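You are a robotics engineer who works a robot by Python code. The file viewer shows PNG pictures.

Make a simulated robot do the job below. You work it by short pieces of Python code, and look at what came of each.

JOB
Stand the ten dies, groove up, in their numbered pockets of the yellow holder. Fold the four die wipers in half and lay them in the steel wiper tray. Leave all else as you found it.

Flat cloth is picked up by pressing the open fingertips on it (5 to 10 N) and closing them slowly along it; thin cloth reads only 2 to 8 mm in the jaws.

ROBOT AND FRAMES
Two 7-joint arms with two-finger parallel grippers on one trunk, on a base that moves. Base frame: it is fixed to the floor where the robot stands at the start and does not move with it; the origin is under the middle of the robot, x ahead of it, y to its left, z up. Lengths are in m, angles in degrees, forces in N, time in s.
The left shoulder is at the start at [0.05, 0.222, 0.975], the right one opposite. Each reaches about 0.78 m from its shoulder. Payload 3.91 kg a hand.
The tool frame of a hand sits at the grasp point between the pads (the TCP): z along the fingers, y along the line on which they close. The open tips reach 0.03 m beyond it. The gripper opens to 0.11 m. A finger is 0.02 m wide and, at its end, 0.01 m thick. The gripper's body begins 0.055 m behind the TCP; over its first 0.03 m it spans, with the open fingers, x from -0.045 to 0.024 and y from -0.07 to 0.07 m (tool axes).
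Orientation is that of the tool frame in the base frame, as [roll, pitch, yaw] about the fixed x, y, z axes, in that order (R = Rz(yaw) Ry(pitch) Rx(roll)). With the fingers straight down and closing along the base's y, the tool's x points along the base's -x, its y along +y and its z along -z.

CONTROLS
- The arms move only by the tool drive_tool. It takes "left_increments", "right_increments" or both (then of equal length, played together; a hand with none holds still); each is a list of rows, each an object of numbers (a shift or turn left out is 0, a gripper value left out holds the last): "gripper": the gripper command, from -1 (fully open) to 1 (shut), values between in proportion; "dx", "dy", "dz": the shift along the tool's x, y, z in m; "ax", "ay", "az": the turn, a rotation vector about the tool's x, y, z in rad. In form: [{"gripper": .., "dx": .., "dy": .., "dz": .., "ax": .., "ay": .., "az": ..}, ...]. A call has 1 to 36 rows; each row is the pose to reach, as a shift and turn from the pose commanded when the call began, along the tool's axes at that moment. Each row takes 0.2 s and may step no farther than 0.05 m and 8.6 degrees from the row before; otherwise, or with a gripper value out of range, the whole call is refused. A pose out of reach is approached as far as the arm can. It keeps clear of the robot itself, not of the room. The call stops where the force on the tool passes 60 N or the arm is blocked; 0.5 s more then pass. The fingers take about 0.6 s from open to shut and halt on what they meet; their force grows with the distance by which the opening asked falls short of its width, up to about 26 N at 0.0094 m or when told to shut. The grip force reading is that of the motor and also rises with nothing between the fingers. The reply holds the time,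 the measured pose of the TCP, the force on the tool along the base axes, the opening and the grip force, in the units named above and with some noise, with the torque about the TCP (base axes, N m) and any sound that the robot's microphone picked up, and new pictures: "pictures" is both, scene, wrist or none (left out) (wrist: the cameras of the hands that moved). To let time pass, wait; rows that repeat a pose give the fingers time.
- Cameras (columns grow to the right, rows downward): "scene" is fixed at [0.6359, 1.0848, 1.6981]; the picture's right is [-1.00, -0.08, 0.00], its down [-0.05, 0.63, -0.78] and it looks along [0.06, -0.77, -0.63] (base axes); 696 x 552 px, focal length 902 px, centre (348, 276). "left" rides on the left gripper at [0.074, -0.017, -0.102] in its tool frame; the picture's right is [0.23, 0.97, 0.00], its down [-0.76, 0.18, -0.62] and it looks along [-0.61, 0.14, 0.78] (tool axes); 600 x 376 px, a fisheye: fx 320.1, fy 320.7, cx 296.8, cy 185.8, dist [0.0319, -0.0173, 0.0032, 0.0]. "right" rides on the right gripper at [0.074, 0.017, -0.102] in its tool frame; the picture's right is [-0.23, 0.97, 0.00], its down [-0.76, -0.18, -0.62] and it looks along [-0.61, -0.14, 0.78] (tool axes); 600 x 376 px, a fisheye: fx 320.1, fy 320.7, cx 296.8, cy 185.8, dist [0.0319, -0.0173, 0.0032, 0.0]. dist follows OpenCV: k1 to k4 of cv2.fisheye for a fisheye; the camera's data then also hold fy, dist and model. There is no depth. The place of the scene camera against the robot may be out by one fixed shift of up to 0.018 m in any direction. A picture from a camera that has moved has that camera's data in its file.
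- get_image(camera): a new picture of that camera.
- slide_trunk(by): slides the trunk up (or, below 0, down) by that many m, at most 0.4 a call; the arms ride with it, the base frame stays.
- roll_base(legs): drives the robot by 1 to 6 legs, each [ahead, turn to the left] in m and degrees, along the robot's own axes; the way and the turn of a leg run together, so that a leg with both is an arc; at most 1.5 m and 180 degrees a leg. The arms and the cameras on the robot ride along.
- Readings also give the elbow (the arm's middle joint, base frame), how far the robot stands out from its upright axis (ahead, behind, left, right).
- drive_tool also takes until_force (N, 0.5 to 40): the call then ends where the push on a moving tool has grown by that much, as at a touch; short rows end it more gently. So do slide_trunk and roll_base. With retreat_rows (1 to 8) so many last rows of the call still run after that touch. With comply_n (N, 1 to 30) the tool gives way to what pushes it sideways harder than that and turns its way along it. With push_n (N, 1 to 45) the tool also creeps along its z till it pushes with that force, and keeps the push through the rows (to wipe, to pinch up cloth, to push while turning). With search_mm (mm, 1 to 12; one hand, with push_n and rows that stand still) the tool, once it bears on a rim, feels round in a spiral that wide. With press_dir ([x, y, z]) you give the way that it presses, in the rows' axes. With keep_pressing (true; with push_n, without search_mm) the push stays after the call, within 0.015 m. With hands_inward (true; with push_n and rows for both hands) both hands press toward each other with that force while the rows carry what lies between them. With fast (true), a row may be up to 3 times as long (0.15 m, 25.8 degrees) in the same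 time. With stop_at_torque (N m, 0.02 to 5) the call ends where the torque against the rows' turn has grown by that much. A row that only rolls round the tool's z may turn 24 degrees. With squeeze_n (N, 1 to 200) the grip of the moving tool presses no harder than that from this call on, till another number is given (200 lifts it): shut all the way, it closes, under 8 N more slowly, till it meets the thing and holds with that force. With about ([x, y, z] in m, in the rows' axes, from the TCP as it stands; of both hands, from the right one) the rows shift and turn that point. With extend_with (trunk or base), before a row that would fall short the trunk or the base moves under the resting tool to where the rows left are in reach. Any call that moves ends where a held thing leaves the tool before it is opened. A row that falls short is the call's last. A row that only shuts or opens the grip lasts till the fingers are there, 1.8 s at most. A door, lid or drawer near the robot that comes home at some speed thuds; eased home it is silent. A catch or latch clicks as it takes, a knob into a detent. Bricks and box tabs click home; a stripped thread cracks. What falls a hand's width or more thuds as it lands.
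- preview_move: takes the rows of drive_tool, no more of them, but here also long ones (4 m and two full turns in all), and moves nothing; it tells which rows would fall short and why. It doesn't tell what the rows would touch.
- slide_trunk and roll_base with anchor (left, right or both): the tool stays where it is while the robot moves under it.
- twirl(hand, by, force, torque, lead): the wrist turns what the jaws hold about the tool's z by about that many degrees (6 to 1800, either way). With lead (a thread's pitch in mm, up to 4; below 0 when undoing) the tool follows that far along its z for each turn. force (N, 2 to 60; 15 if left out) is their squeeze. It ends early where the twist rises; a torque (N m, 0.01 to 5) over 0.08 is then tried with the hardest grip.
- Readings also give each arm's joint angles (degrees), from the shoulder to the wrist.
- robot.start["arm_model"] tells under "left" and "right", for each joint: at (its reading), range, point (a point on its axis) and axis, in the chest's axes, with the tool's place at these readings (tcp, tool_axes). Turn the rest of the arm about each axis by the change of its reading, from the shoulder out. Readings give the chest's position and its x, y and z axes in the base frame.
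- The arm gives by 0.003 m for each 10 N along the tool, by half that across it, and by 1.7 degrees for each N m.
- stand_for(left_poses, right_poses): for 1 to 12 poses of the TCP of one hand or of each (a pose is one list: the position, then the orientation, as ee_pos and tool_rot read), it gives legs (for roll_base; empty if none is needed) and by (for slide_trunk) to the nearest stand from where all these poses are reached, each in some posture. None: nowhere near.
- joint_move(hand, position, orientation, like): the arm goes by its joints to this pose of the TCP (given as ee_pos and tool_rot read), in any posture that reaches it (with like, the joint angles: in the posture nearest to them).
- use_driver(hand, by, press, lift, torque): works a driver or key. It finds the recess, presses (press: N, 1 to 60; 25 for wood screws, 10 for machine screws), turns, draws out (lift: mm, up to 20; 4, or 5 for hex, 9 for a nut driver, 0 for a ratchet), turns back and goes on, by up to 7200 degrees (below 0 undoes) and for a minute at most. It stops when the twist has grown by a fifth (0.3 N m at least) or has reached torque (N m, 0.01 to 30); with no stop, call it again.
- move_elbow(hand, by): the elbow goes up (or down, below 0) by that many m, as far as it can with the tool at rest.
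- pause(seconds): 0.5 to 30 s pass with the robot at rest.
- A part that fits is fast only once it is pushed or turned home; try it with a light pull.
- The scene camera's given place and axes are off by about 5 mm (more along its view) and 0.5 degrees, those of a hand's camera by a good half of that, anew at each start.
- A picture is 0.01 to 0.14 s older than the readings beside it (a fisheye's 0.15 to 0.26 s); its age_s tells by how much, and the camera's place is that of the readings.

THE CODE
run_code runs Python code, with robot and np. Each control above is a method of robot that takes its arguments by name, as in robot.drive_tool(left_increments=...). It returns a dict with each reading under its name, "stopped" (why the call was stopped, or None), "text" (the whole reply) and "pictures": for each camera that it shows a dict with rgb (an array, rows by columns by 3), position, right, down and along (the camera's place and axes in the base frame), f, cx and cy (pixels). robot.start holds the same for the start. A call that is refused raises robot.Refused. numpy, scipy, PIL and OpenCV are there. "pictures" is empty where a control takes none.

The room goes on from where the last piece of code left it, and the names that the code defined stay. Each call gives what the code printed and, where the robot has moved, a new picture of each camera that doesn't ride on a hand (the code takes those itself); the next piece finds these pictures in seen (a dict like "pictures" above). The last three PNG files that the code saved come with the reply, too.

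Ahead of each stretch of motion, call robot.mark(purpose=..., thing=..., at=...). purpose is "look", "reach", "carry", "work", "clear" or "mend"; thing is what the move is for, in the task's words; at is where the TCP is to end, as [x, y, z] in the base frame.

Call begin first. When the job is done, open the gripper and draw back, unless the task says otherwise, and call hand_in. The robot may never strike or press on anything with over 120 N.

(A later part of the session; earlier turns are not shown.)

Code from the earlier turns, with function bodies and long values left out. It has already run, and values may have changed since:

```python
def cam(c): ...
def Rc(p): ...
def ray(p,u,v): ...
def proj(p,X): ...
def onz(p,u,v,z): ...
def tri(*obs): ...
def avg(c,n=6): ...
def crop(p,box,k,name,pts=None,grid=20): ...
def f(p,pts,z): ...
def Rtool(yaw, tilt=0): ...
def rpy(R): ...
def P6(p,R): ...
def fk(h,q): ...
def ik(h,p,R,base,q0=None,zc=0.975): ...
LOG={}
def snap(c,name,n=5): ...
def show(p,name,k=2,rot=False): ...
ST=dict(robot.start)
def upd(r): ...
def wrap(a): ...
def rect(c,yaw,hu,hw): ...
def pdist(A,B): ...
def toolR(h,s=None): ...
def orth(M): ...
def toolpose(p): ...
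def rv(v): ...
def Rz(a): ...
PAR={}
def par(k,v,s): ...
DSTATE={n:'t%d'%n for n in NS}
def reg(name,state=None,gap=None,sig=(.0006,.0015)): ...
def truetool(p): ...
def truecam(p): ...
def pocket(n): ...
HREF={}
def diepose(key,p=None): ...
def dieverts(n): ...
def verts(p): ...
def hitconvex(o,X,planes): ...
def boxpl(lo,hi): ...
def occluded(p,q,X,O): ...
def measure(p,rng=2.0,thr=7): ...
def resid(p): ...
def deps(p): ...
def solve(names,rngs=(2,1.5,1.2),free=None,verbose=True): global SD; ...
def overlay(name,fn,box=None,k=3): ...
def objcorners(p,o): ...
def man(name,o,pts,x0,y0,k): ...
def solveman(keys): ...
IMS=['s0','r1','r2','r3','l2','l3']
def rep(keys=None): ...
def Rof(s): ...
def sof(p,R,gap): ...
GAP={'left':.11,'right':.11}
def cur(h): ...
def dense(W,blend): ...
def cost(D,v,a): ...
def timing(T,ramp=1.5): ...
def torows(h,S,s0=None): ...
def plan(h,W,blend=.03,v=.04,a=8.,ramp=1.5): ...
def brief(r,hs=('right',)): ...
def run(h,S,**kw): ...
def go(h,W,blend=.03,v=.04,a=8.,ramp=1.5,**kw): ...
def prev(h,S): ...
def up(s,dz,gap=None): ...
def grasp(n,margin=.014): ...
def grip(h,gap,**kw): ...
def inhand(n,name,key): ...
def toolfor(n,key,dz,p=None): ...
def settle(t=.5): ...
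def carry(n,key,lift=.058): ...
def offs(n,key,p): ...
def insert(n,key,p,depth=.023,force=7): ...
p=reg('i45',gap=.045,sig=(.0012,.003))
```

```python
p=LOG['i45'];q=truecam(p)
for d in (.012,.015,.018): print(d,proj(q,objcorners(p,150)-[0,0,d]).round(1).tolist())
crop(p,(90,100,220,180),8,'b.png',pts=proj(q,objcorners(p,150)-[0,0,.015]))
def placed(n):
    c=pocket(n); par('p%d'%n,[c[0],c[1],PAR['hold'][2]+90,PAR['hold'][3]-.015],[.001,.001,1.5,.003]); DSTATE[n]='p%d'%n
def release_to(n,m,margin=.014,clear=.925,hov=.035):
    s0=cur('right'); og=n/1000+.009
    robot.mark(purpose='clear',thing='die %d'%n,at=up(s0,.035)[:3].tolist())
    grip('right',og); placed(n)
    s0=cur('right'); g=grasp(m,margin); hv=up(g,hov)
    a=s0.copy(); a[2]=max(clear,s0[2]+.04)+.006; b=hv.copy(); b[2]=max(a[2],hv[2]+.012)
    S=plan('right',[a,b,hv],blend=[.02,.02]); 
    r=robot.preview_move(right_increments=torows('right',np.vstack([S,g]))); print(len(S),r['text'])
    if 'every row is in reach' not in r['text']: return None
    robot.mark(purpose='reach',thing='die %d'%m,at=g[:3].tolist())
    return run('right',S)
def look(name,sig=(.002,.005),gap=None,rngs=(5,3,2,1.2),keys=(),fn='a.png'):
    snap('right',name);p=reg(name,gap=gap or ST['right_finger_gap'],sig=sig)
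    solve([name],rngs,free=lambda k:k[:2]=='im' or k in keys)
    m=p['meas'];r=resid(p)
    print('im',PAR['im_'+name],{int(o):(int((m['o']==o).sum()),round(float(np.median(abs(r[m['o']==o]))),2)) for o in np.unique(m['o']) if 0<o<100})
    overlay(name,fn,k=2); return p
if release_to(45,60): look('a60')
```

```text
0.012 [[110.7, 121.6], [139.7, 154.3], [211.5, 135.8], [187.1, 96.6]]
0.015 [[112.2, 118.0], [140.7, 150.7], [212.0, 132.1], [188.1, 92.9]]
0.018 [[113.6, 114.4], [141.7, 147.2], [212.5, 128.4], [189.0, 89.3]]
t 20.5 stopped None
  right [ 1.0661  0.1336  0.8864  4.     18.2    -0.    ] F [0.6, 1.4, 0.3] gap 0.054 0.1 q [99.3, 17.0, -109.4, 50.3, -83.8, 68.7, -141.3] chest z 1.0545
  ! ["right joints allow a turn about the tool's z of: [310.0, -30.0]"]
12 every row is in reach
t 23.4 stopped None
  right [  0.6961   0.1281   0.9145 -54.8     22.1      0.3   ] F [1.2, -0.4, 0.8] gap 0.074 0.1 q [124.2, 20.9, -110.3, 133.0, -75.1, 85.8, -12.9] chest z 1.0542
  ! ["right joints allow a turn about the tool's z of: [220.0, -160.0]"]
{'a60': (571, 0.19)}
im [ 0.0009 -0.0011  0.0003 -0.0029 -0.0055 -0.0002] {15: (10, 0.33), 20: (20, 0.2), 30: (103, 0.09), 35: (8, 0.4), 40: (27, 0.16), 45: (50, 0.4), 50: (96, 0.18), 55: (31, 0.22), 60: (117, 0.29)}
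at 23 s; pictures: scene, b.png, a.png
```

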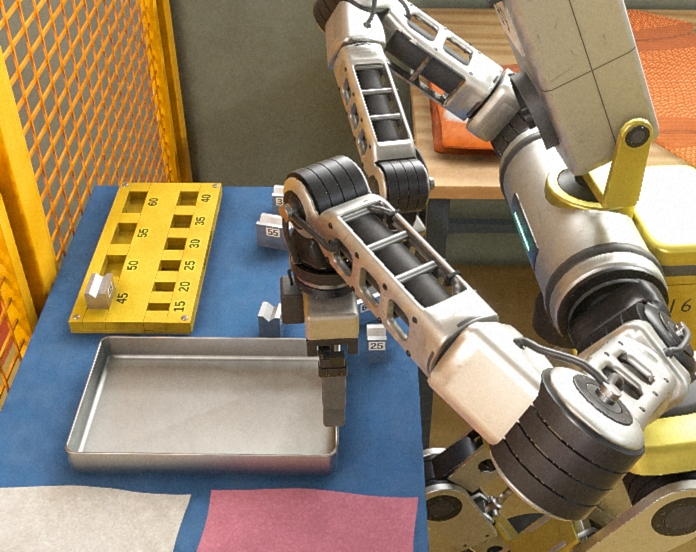

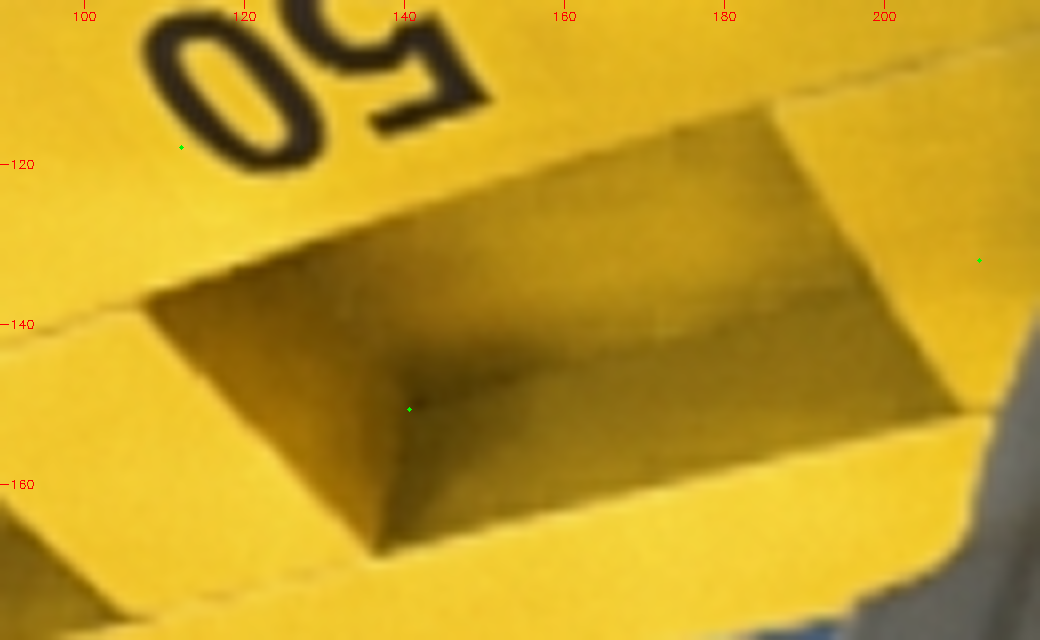

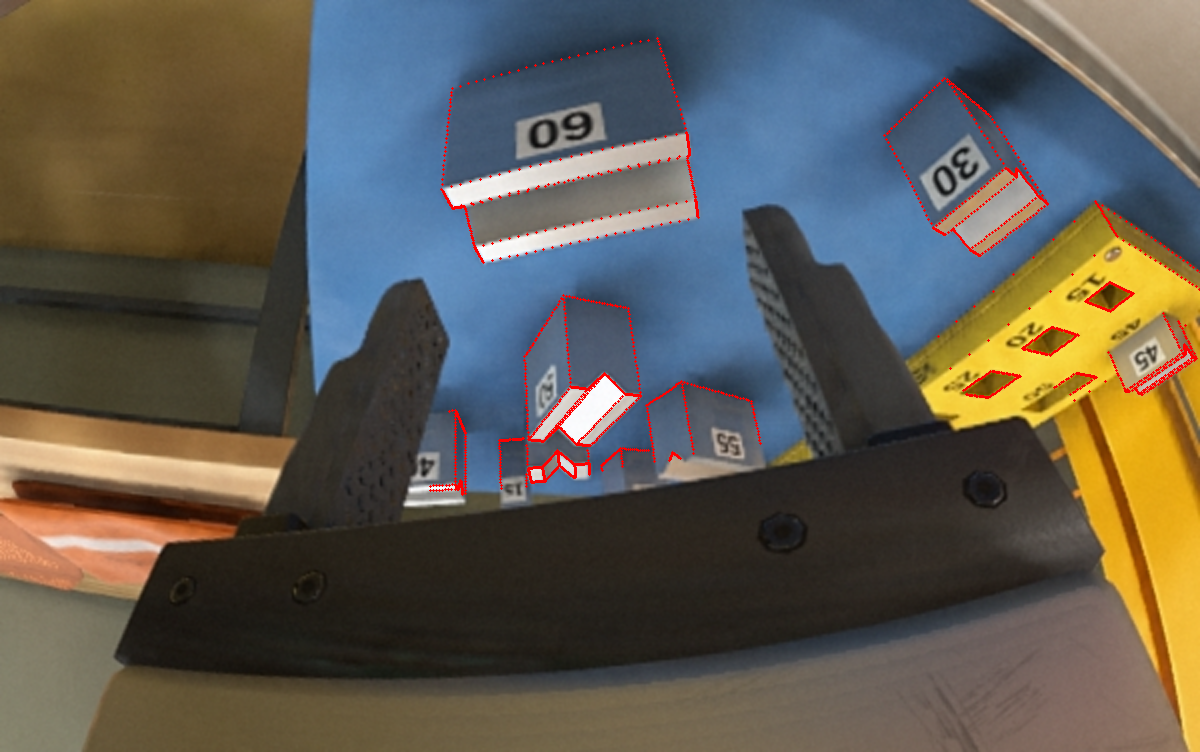

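```python
DEPTH=.021
KEY=['s0','r1','r2','r3','a45','g45b','c45','o45']
def take(n,margin=.014):
    g=grasp(n,margin)
    robot.mark(purpose='reach',thing='die %d'%n,at=g[:3].tolist())
    r=go('right',[g],v=.02)
    if r['stopped']: return False
    p=look('g%d'%n,fn='c.png'); m=p['meas']; k=m['o']==n
    if k.sum()<30 or np.median(abs(resid(p)[k]))>.55: print('die not where expected'); return False
    r=grip('right',0.)
    if abs(r['right_finger_gap']-n/1000)>.003: print('bad gap'); return False
    key='h%d'%n; name='c%d'%n
    snap('right',name);inhand(n,name,key);DSTATE[n]=key;p=reg(name,gap=n/1000)
    solve([name],(4,3,2),free=lambda k:k[:2]=='im' or k==key,verbose=False)
    KEY.append(name); solve(KEY,(1.5,1.2),verbose=False); rep(['zt','hold','cam_right',key]); print(PAR['im_'+name]); overlay(name,'c.png',k=2)
    return True
def over(n):
    key='h%d'%n;name='o%d'%n
    if not carry(n,key): return None
    snap('right',name);p=reg(name,gap=n/1000)
    solve([name],(4,3,2),free=lambda k:k[:2]=='im',verbose=False)
    KEY.append(name); solve(KEY,(1.5,1.2),verbose=False); rep(['zt','hold','cam_right',key]); print(PAR['im_'+name])
    m=p['meas'];r=resid(p);k=m['o']==n; print('die fit',k.sum(),np.median(abs(r[k])),'rest',(~k).sum(),np.median(abs(r[~k])))
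    offs(n,key,p); overlay(name,'a.png',k=2); return p
if take(60): over(60)
```

```text
t 24.6 stopped None
  right [  0.6964   0.1269   0.8768 -54.7     21.8     -0.3   ] F [0.7, 2.3, 2.6] gap 0.074 0.1 q [119.3, 19.0, -114.8, 133.4, -81.7, 82.9, -9.7] chest z 1.0542
  ! ["right joints allow a turn about the tool's z of: [210.0, -160.0]"]
{'g60': (382, 0.18)}
im [ 0.0008 -0.001   0.0006 -0.0024 -0.0043  0.0014] {25: (39, 0.11), 30: (114, 0.1), 40: (4, 0.26), 45: (20, 0.45), 50: (41, 0.32), 55: (4, 0.78), 60: (105, 0.22)}
t 25.6 stopped None
  right [  0.6964   0.1271   0.8767 -54.6     21.8     -0.3   ] F [0.6, 2.8, 2.4] gap 0.06 26.0 q [119.2, 19.0, -114.8, 133.4, -81.7, 82.9, -9.7] chest z 1.0542
  ! ["right joints allow a turn about the tool's z of: [210.0, -160.0]"]
zt [0.8229] +- [0.0013]
hold [1.032  0.0057 3.8404 0.0206] +- [0.0006 0.0006 0.0825 0.0001]
cam_right [ 0.0021 -0.0009  0.0014 -0.0037  0.0003 -0.0031] +- [0.0005 0.001  0.0009 0.0008 0.0012 0.001 ]
h60 [0.0129 0.0003 0.0528 0.003  0.0003 0.0012] +- [0.0006 0.0006 0.0013 0.0134 0.004  0.0094]
[ 0.0004 -0.0002  0.0001 -0.0007 -0.0027  0.0002]
15 every row is in reach
t 29.7 stopped None
  right [ 1.0809 -0.11    0.9054  3.6    21.7    -0.1   ] F [0.4, 1.3, -5.0] gap 0.06 25.3 q [103.9, 44.4, -113.3, 54.0, -79.2, 64.0, -166.1] chest z 1.0546
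  ! ["right joints allow a turn about the tool's z of: [340.0, 0.0]"]
t 30.2 stopped None
  right [ 1.081  -0.11    0.9051  3.6    21.7    -0.1   ] F [0.3, 1.0, -4.9] gap 0.06 26.4 q [103.9, 44.4, -113.3, 54.0, -79.2, 64.0, -166.1] chest z 1.0546
zt [0.823] +- [0.0012]
hold [1.0321 0.0058 3.8583 0.0206] +- [0.0005 0.0005 0.0709 0.0001]
cam_right [ 0.0021 -0.0009  0.0013 -0.0037  0.0005 -0.0033] +- [0.0005 0.001  0.0008 0.0008 0.001  0.0009]
h60 [ 0.0128  0.0002  0.0527  0.0051 -0.0004  0.0026] +- [0.0005 0.0005 0.0012 0.0062 0.0028 0.0045]
[-0.0002 -0.     -0.     -0.0005  0.0003  0.0001]
die fit 76 0.13865619886307748 rest 154 0.0977193789951683
die-pocket mm [-1.3069 -1.3851  7.8013] yaw err -0.5046134002893865 lean [-0.0232 -0.0632]
at 30 s; pictures: scene, c.png, a.png
```

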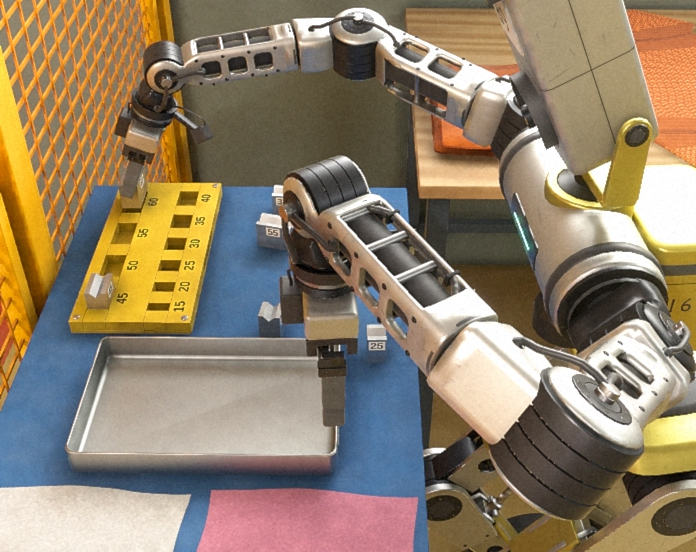

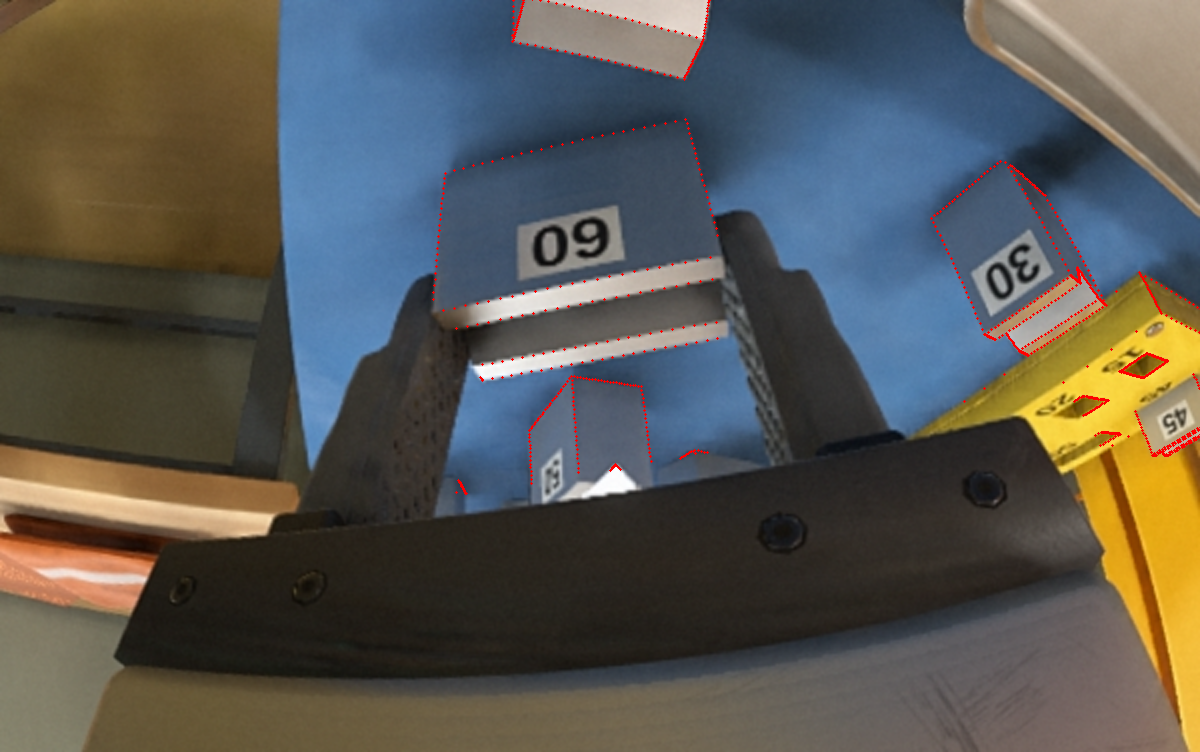

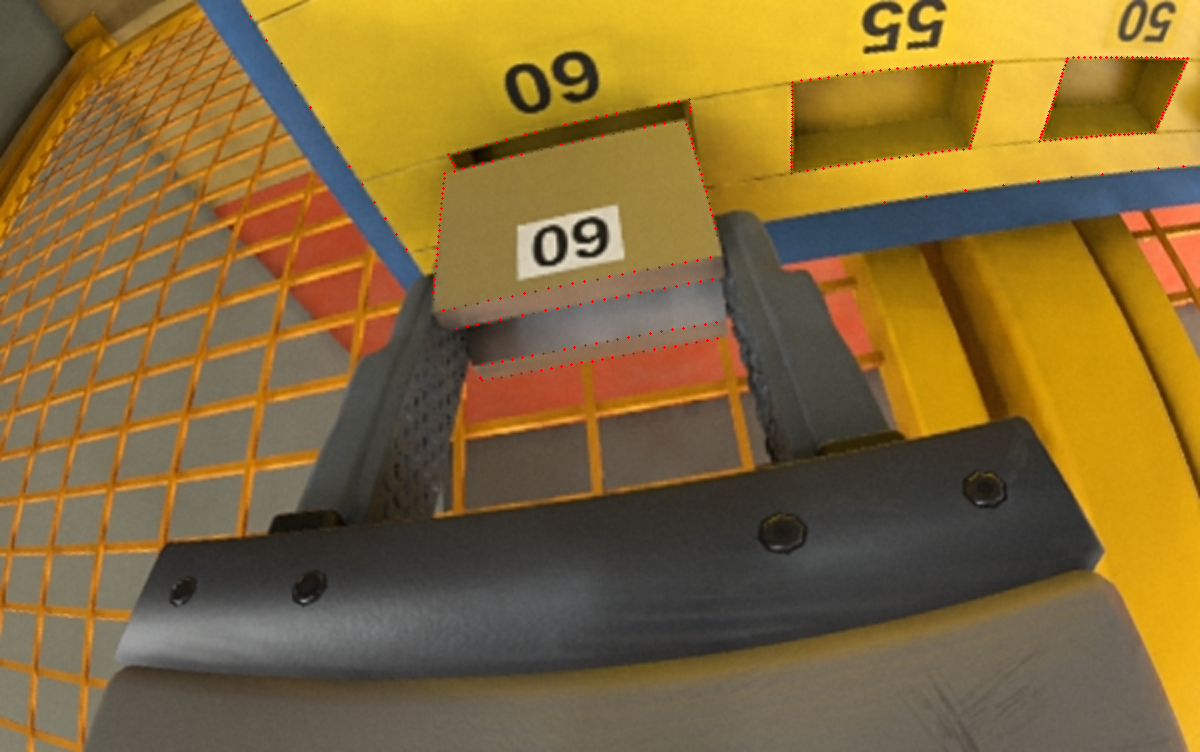

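```python
def seat(n):
    key='h%d'%n; r=insert(n,key,LOG['o%d'%n],depth=.021)
    p=look('i%d'%n,gap=n/1000,sig=(.0012,.003),rngs=(3,2,1.2),fn='b.png'); d=offs(n,key,p)
    return d[2]<-.0135 and d[2]>-.0175
if seat(60):
    if release_to(60,55): look('a55')
```

```text
t 32.5 stopped stopped in row 8 (right hand): the force on the tool changed by as much as was asked; the commanded pose now lies on the row's line, as far along as the tool got
  right [ 1.0824 -0.1082  0.8828  4.1    21.7    -0.2   ] F [-0.4, 1.1, -0.9] gap 0.06 26.1 q [101.2, 44.1, -113.1, 53.5, -79.6, 61.6, -166.5] chest z 1.0545
  ! ["right joints allow a turn about the tool's z of: [340.0, 0.0]", "stopped in row 8 (right hand): the force on the tool changed by as much as was asked; the commanded pose now lies on the row's line, as far along as the tool got"]
depth mm 14.501839982887343
{'i60': (173, 0.1)}
im [-0.0001 -0.0003  0.     -0.0001  0.0011  0.0001] {60: (48, 0.16)}
die-pocket mm [  0.1457   0.0777 -14.5904] yaw err -0.020447528146092964 lean [0.0641 0.0568]
t 33.9 stopped None
  right [ 1.0825 -0.1093  0.8807  4.1    21.7    -0.2   ] F [0.1, 0.0, 1.3] gap 0.0688 0.1 q [100.8, 44.1, -113.0, 53.3, -79.6, 61.4, -166.7] chest z 1.0546
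  ! ["right joints allow a turn about the tool's z of: [340.0, 0.0]"]
16 every row is in reach
t 37.6 stopped None
  right [   0.8467   -0.037     0.9123 -100.6      18.1       0.2   ] F [-0.1, 0.8, 1.3] gap 0.0688 0.1 q [121.5, 51.0, -123.2, 106.9, -80.3, 94.2, -21.3] chest z 1.0544
  ! ["right joints allow a turn about the tool's z of: [190.0, -150.0]"]
{'a55': (521, 0.2)}
im [ 0.0002 -0.0001  0.     -0.0036 -0.0021 -0.0031] {15: (37, 0.46), 20: (39, 0.3), 35: (103, 0.31), 40: (7, 0.15), 50: (96, 0.14), 55: (102, 0.24)}
at 38 s; pictures: scene, b.png, a.png
```

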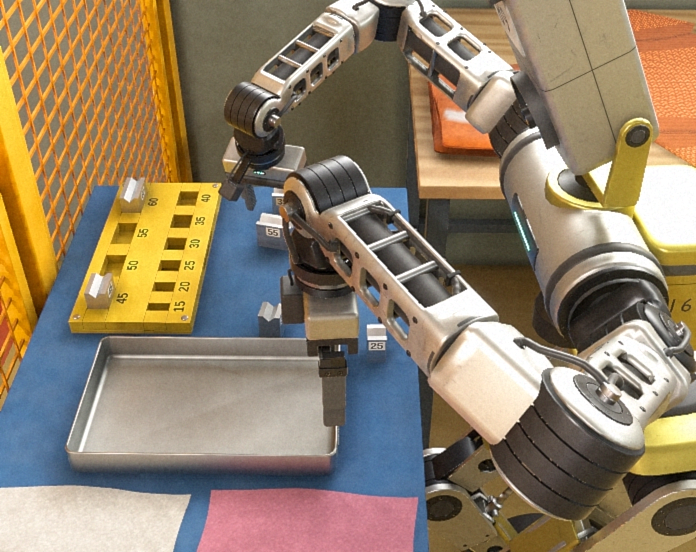

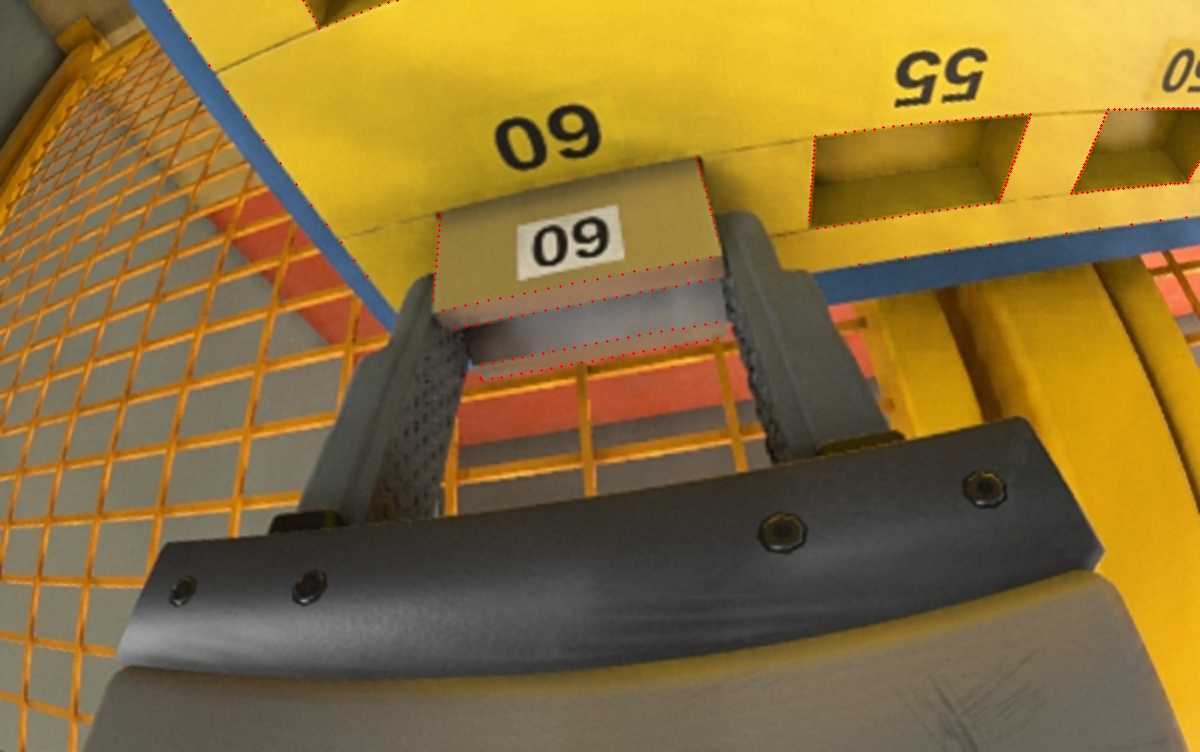

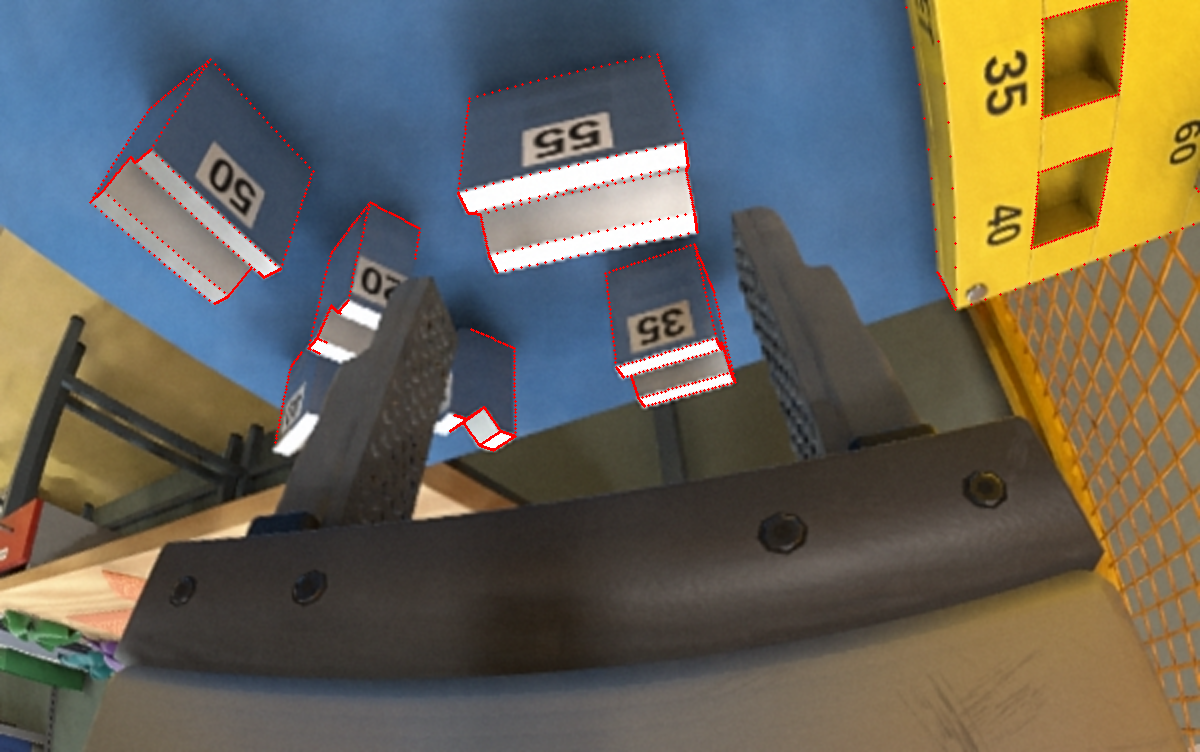

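```python
KEY+=['a55']
if take(55): over(55)
```

```text
t 38.9 stopped None
  right [   0.8493   -0.0359    0.8755 -100.9      18.2      -0.3   ] F [0.5, -1.9, 0.5] gap 0.0688 0.0 q [117.8, 49.7, -125.8, 106.2, -82.5, 89.4, -20.1] chest z 1.054
  ! ["right joints allow a turn about the tool's z of: [190.0, -150.0]"]
{'g55': (421, 0.14)}
im [-0.0005 -0.0007  0.0002 -0.0028 -0.0103 -0.0015] {15: (20, 0.12), 20: (11, 0.28), 35: (43, 0.45), 50: (113, 0.12), 55: (93, 0.28)}
t 39.9 stopped None
  right [   0.8486   -0.036     0.8757 -100.9      18.       -0.3   ] F [0.4, 1.0, 0.6] gap 0.0548 26.0 q [117.8, 49.9, -125.8, 106.4, -82.5, 89.4, -20.2] chest z 1.054
  ! ["right joints allow a turn about the tool's z of: [190.0, -150.0]"]
zt [0.8226] +- [0.0011]
hold [1.0323 0.0059 3.8226 0.0206] +- [0.0004 0.0004 0.0675 0.0001]
cam_right [ 0.002  -0.0012  0.0015 -0.0043  0.001  -0.0023] +- [0.0003 0.0009 0.0007 0.0007 0.001  0.0008]
h55 [ 0.0091  0.0005  0.0529 -0.0058  0.0009 -0.0048] +- [0.0006 0.0006 0.0012 0.0159 0.0039 0.011 ]
[-0.     -0.0001 -0.0002 -0.002  -0.0024 -0.0007]
16 every row is in reach
t 44.3 stopped None
  right [ 1.0771 -0.0245  0.9047  3.3    17.9    -0.6   ] F [1.8, 0.6, -3.7] gap 0.0548 26.5 q [102.1, 35.5, -109.6, 54.2, -82.4, 69.6, -155.9] chest z 1.0549
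  ! ["right joints allow a turn about the tool's z of: [330.0, -10.0]"]
t 44.8 stopped None
  right [ 1.0773 -0.0243  0.9046  3.3    17.9    -0.5   ] F [1.3, 0.6, -3.9] gap 0.0548 25.6 q [102.1, 35.4, -109.6, 54.1, -82.4, 69.6, -156.0] chest z 1.0549
zt [0.8227] +- [0.0011]
hold [1.0323 0.006  3.8463 0.0206] +- [0.0003 0.0004 0.0593 0.0001]
cam_right [ 0.0019 -0.0013  0.0015 -0.0042  0.0013 -0.0025] +- [0.0003 0.0009 0.0007 0.0006 0.0009 0.0008]
h55 [0.0093 0.0003 0.0527 0.0052 0.0012 0.002 ] +- [0.0004 0.0003 0.0011 0.0064 0.0026 0.0047]
[-0.0002 -0.0004 -0.     -0.0001 -0.0002 -0.0003]
die fit 82 0.13681318980657214 rest 331 0.10421891904376898
die-pocket mm [ 0.3721 -2.1938  8.3363] yaw err -0.9147743133498807 lean [0.1727 0.2567]
at 45 s; pictures: scene, c.png, a.png
```

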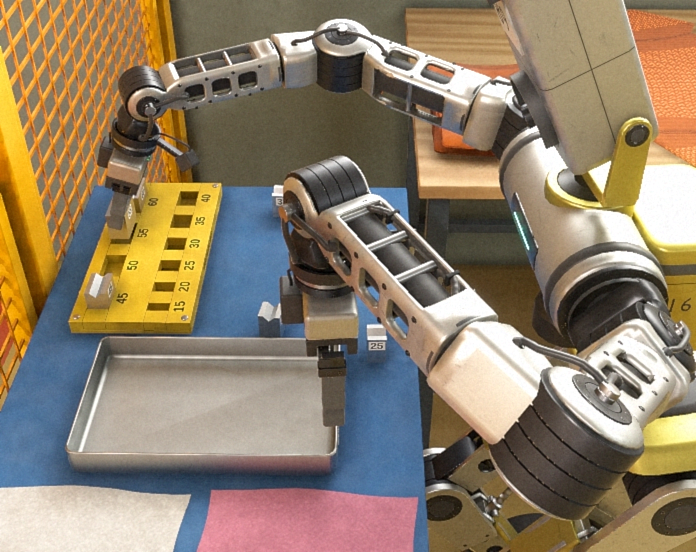

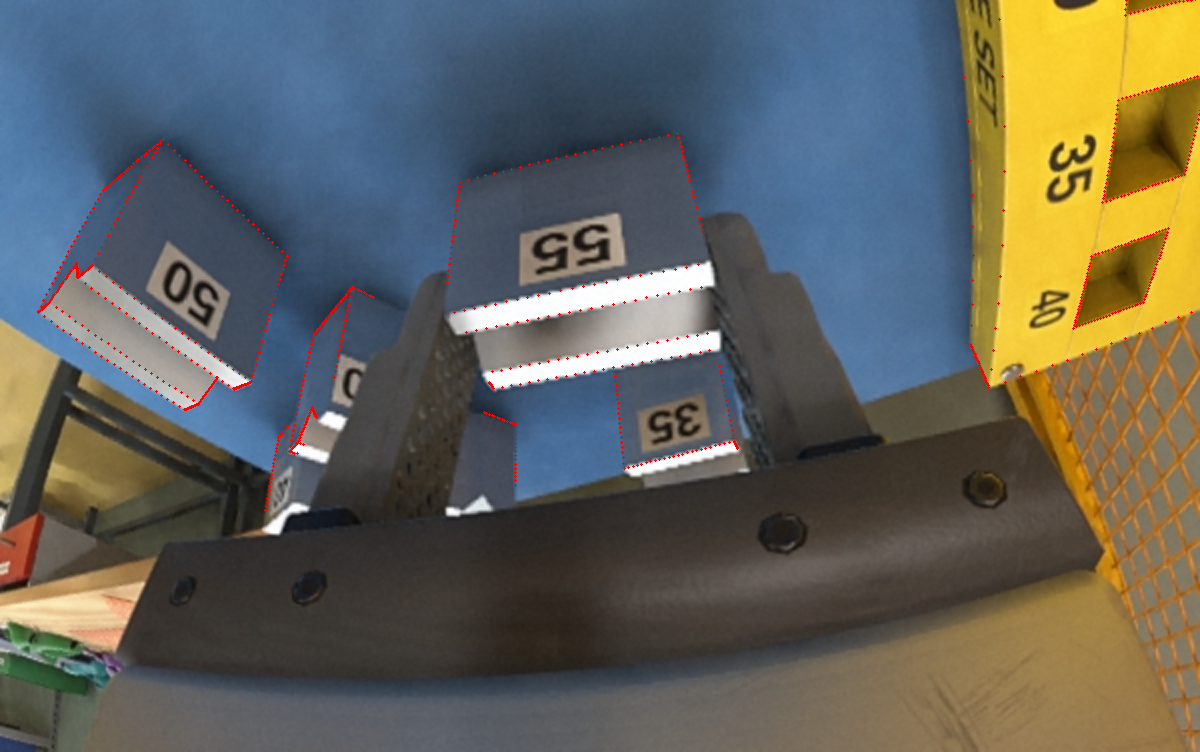

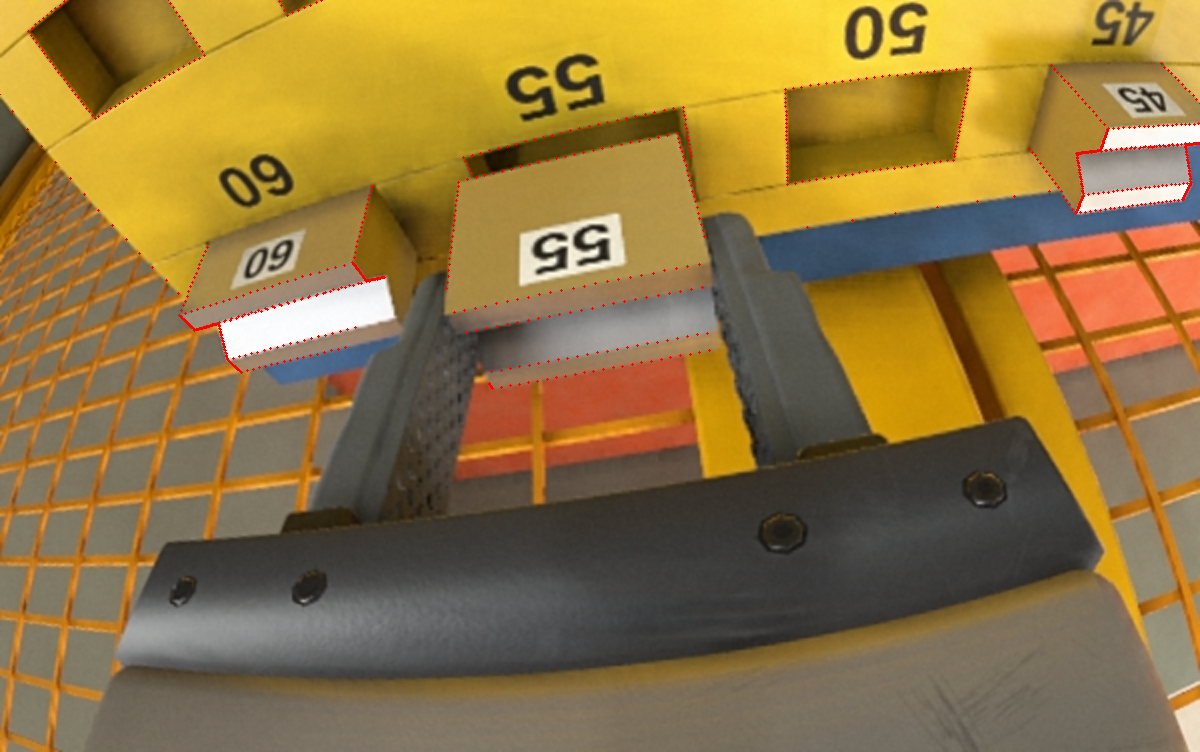

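```python
if seat(55):
    if release_to(55,50,margin=.010): look('a50')
```

```text
t 47.1 stopped stopped in row 8 (right hand): the force on the tool changed by as much as was asked; the commanded pose now lies on the row's line, as far along as the tool got
  right [ 1.0765 -0.0225  0.8817  4.3    18.3    -0.4   ] F [0.0, -0.3, -0.3] gap 0.0548 26.5 q [99.8, 36.1, -109.6, 55.4, -83.4, 66.6, -155.9] chest z 1.0549
  ! ["right joints allow a turn about the tool's z of: [330.0, -10.0]", "stopped in row 8 (right hand): the force on the tool changed by as much as was asked; the commanded pose now lies on the row's line, as far along as the tool got"]
depth mm 14.542467360904588
{'i55': (316, 0.1)}
im [-0.     -0.0002 -0.     -0.0009  0.0013 -0.0005] {45: (55, 0.07), 55: (58, 0.14), 60: (74, 0.14)}
die-pocket mm [  0.0567   0.0005 -14.6854] yaw err 0.11547194588037257 lean [-0.1848  0.1606]
t 48.3 stopped None
  right [ 1.0765 -0.0225  0.8807  4.3    18.3    -0.4   ] F [0.4, 0.8, 1.2] gap 0.064 0.1 q [99.6, 36.0, -109.6, 55.4, -83.4, 66.5, -155.9] chest z 1.0549
  ! ["right joints allow a turn about the tool's z of: [330.0, -10.0]"]
12 every row is in reach
t 51.3 stopped None
  right [ 0.7445  0.005   0.9106 -0.5    12.2    -0.2   ] F [0.1, 0.1, 2.4] gap 0.0608 0.2 q [121.2, 70.5, -112.4, 141.8, -90.2, 84.5, -100.4] chest z 1.0549
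  ! ["right joints allow a turn about the tool's z of: [270.0, -70.0]"]
{'a50': (435, 0.12)}
im [ 0.0004  0.0002  0.     -0.0003 -0.0003 -0.001 ] {15: (71, 0.12), 20: (55, 0.13), 30: (90, 0.08), 35: (6, 0.15), 40: (101, 0.12), 50: (109, 0.14)}
at 51 s; pictures: scene, b.png, a.png
```

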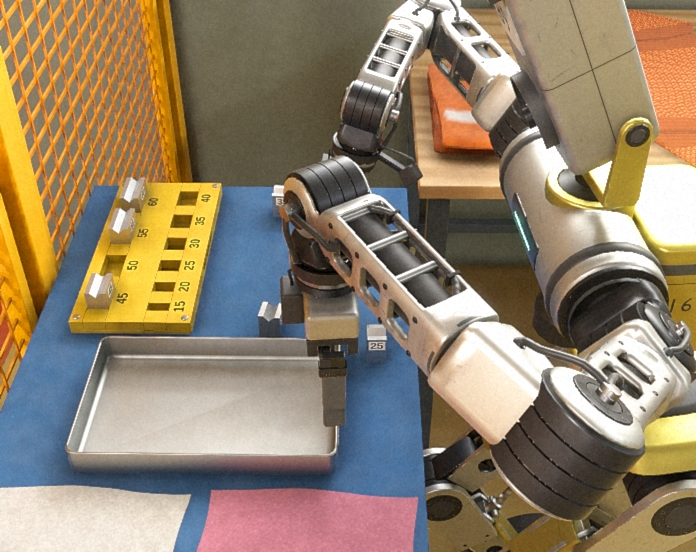

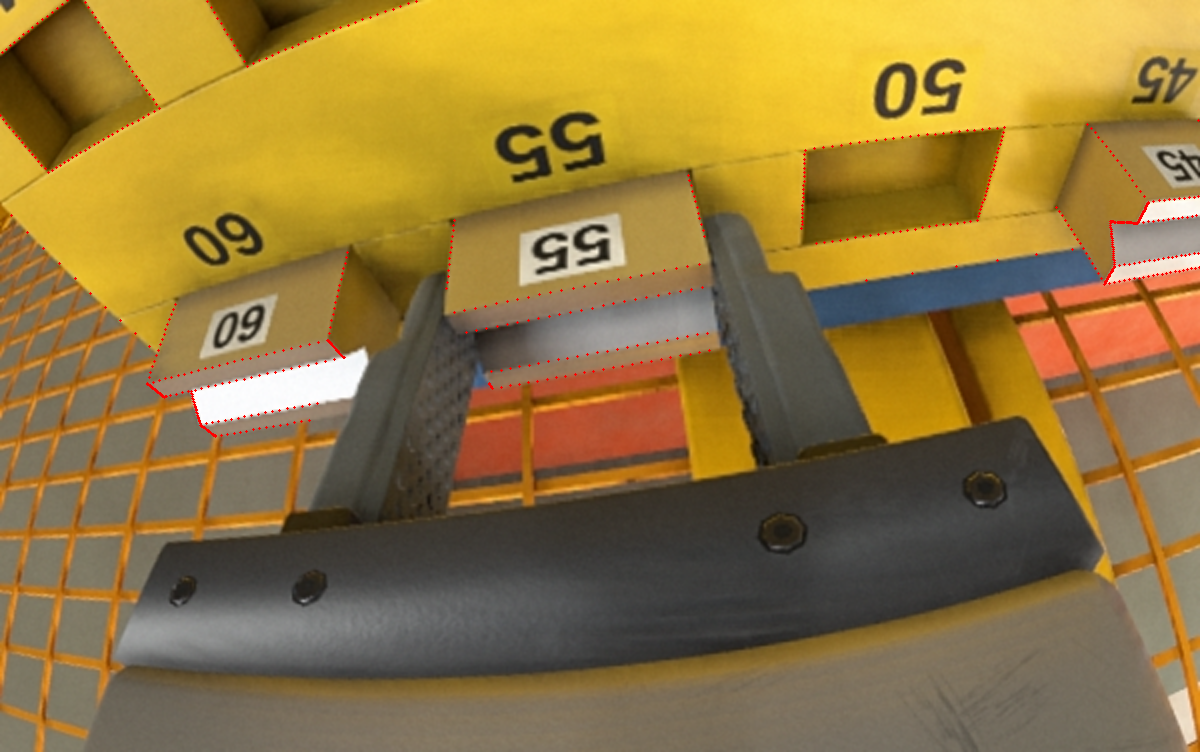

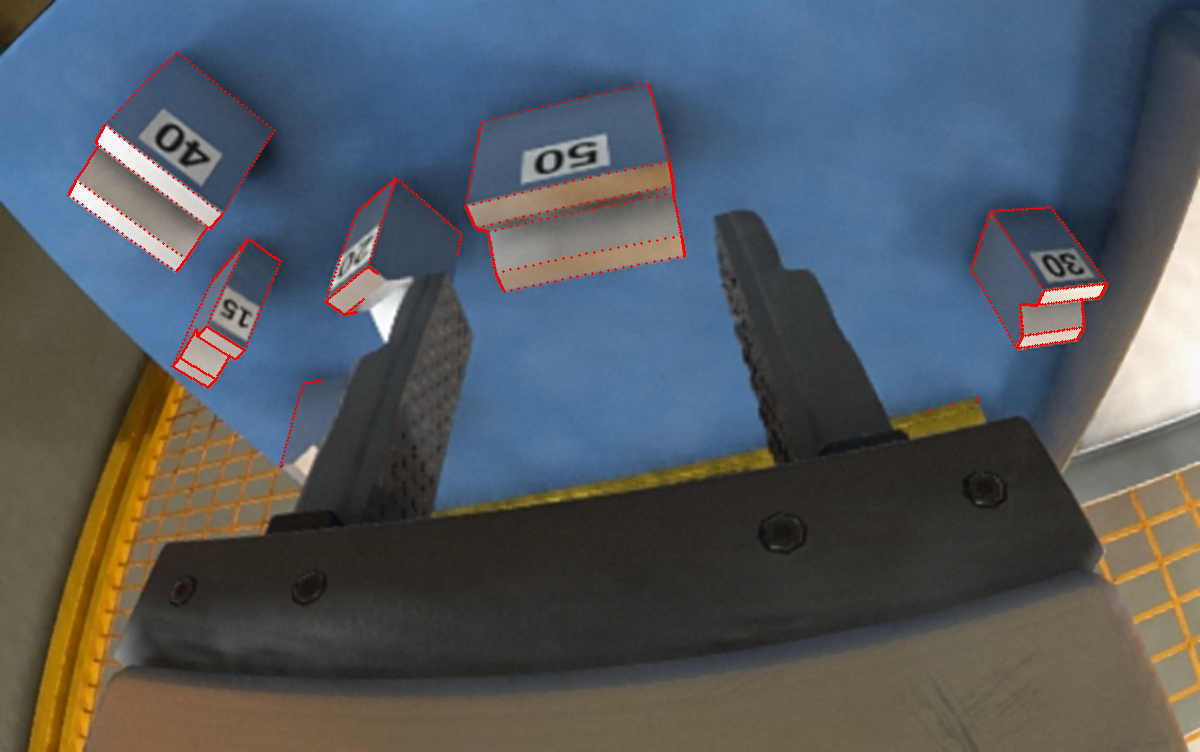

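```python
KEY+=['a50']
if take(50,margin=.010): over(50)
```

```text
t 52.4 stopped None
  right [ 0.7452  0.0045  0.876  -1.2    12.      0.3   ] F [1.1, 1.5, 3.3] gap 0.0608 0.1 q [115.5, 70.9, -115.5, 142.4, -98.0, 80.6, -98.5] chest z 1.0549
  ! ["right joints allow a turn about the tool's z of: [270.0, -70.0]"]
{'g50': (244, 0.28)}
im [ 0.0007 -0.0002 -0.0007  0.0035 -0.0071 -0.0008] {15: (52, 0.71), 20: (24, 0.33), 30: (83, 0.11), 40: (48, 0.32), 50: (37, 0.59)}
die not where expected
at 52 s; pictures: scene, c.png
```

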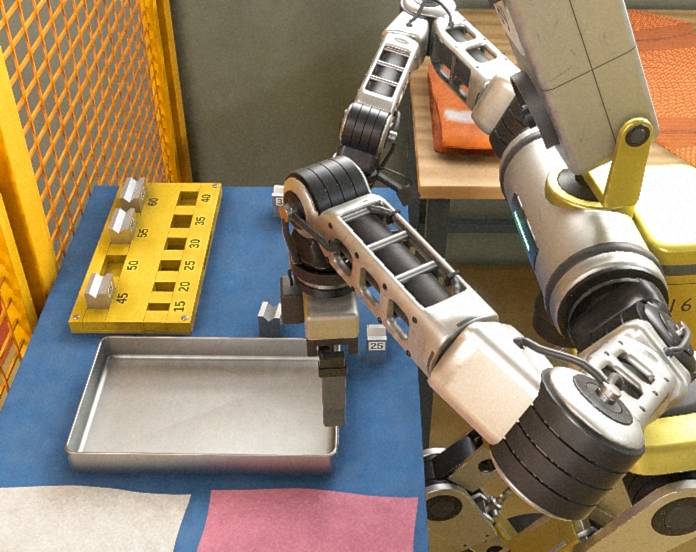

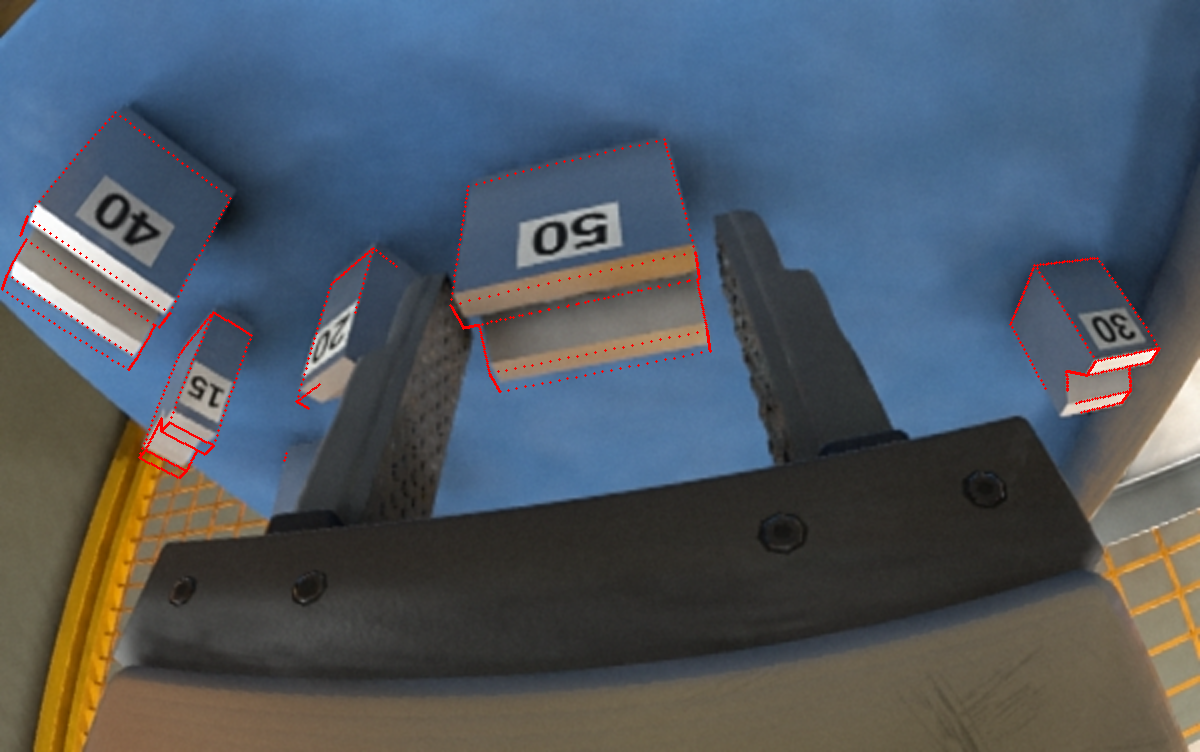

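```python
def look(name,sig=(.002,.005),gap=None,rngs=(3,2,1.2),keys=(),fn='a.png',new=True):
    if new: snap('right',name)
    p=reg(name,gap=gap or ST['right_finger_gap'],sig=sig); best=None; k='im_'+name
    for e in [(0,0,0),(0,0,.0015),(0,0,.003),(.0015,0,.001),(-.0015,0,.001),(0,.0015,.001),(0,-.0015,.001)]:
        PAR[k][:]=[*e,0,0,0]
        solve([name],rngs,free=lambda k:k[:2]=='im',verbose=False)
        sc=(p['meas']['w']*(abs(resid(p))<.35)).sum()
        if best is None or sc>best[0]: best=(sc,PAR[k].copy())
    PAR[k][:]=best[1]; solve([name],(1.2,),free=lambda k:k[:2]=='im' or k in keys)
    m=p['meas'];r=resid(p)
    print('im',PAR[k],{int(o):(int((m['o']==o).sum()),round(float(np.median(abs(r[m['o']==o]))),2)) for o in np.unique(m['o']) if 0<o<100})
    overlay(name,fn,k=2); return p
def close_on(n):
    r=grip('right',0.)
    if abs(r['right_finger_gap']-n/1000)>.003: print('bad gap'); return False
    key='h%d'%n; name='c%d'%n
    snap('right',name);inhand(n,name,key);DSTATE[n]=key;p=reg(name,gap=n/1000)
    solve([name],(4,3,2),free=lambda k:k[:2]=='im' or k==key,verbose=False)
    KEY.append(name); solve(KEY,(1.5,1.2),verbose=False); rep([key]); print(PAR['im_'+name]); overlay(name,'c.png',k=2)
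    return True
def take(n,margin=.014):
    g=grasp(n,margin)
    robot.mark(purpose='reach',thing='die %d'%n,at=g[:3].tolist())
    r=go('right',[g],v=.02)
    if r['stopped']: return False
    p=look('g%d'%n,fn='c.png'); m=p['meas']; k=m['o']==n
    if k.sum()<30 or np.median(abs(resid(p)[k]))>.55: print('die not where expected'); return False
    return close_on(n)
look('g50',new=False,fn='b.png')
if close_on(50): over(50)
```

```text
{'g50': (418, 0.12)}
im [ 0.001  -0.0002  0.0018 -0.0085 -0.0003  0.001 ] {15: (69, 0.13), 20: (37, 0.14), 30: (83, 0.09), 40: (106, 0.12), 50: (123, 0.15)}
t 53.4 stopped None
  right [ 0.7454  0.0042  0.8759 -1.2    12.      0.3   ] F [0.9, 1.5, 2.8] gap 0.0498 25.8 q [115.5, 70.9, -115.5, 142.3, -98.0, 80.6, -98.6] chest z 1.0549
  ! ["right joints allow a turn about the tool's z of: [270.0, -70.0]"]
h50 [ 0.0071  0.0001  0.0526 -0.0009  0.0022 -0.003 ] +- [0.0005 0.0004 0.0011 0.0093 0.0056 0.0071]
[ 0.0004  0.0001 -0.0002 -0.0005  0.0006 -0.0002]
12 every row is in reach
t 56.9 stopped None
  right [ 1.0751  0.0574  0.9026  3.2    12.1     0.1   ] F [1.6, 0.3, -3.3] gap 0.0498 26.1 q [99.1, 21.7, -106.1, 42.1, -80.0, 76.9, -154.5] chest z 1.0549
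  ! ["right joints allow a turn about the tool's z of: [330.0, -10.0]"]
t 57.4 stopped None
  right [ 1.075   0.0578  0.9026  3.2    12.1     0.1   ] F [1.7, 0.3, -3.3] gap 0.0498 25.6 q [99.1, 21.7, -106.1, 42.1, -80.0, 76.9, -154.4] chest z 1.0549
zt [0.8227] +- [0.001]
hold [1.0323 0.006  3.8571 0.0205] +- [0.0003 0.0003 0.0542 0.0001]
cam_right [ 0.0019 -0.0013  0.0015 -0.0041  0.0012 -0.0027] +- [0.0003 0.0008 0.0006 0.0006 0.0008 0.0007]
h50 [ 0.0068 -0.      0.0527  0.0006 -0.0031  0.0003] +- [0.0004 0.0003 0.001  0.0047 0.003  0.004 ]
[-0.0003 -0.0003  0.0001 -0.0005  0.0001 -0.0003]
die fit 97 0.22037226655022937 rest 410 0.11311445883713438
die-pocket mm [ 0.4441 -0.3699  6.4354] yaw err -0.2572012807728612 lean [-0.2482  0.1838]
at 57 s; pictures: scene, b.png, c.png, a.png
```

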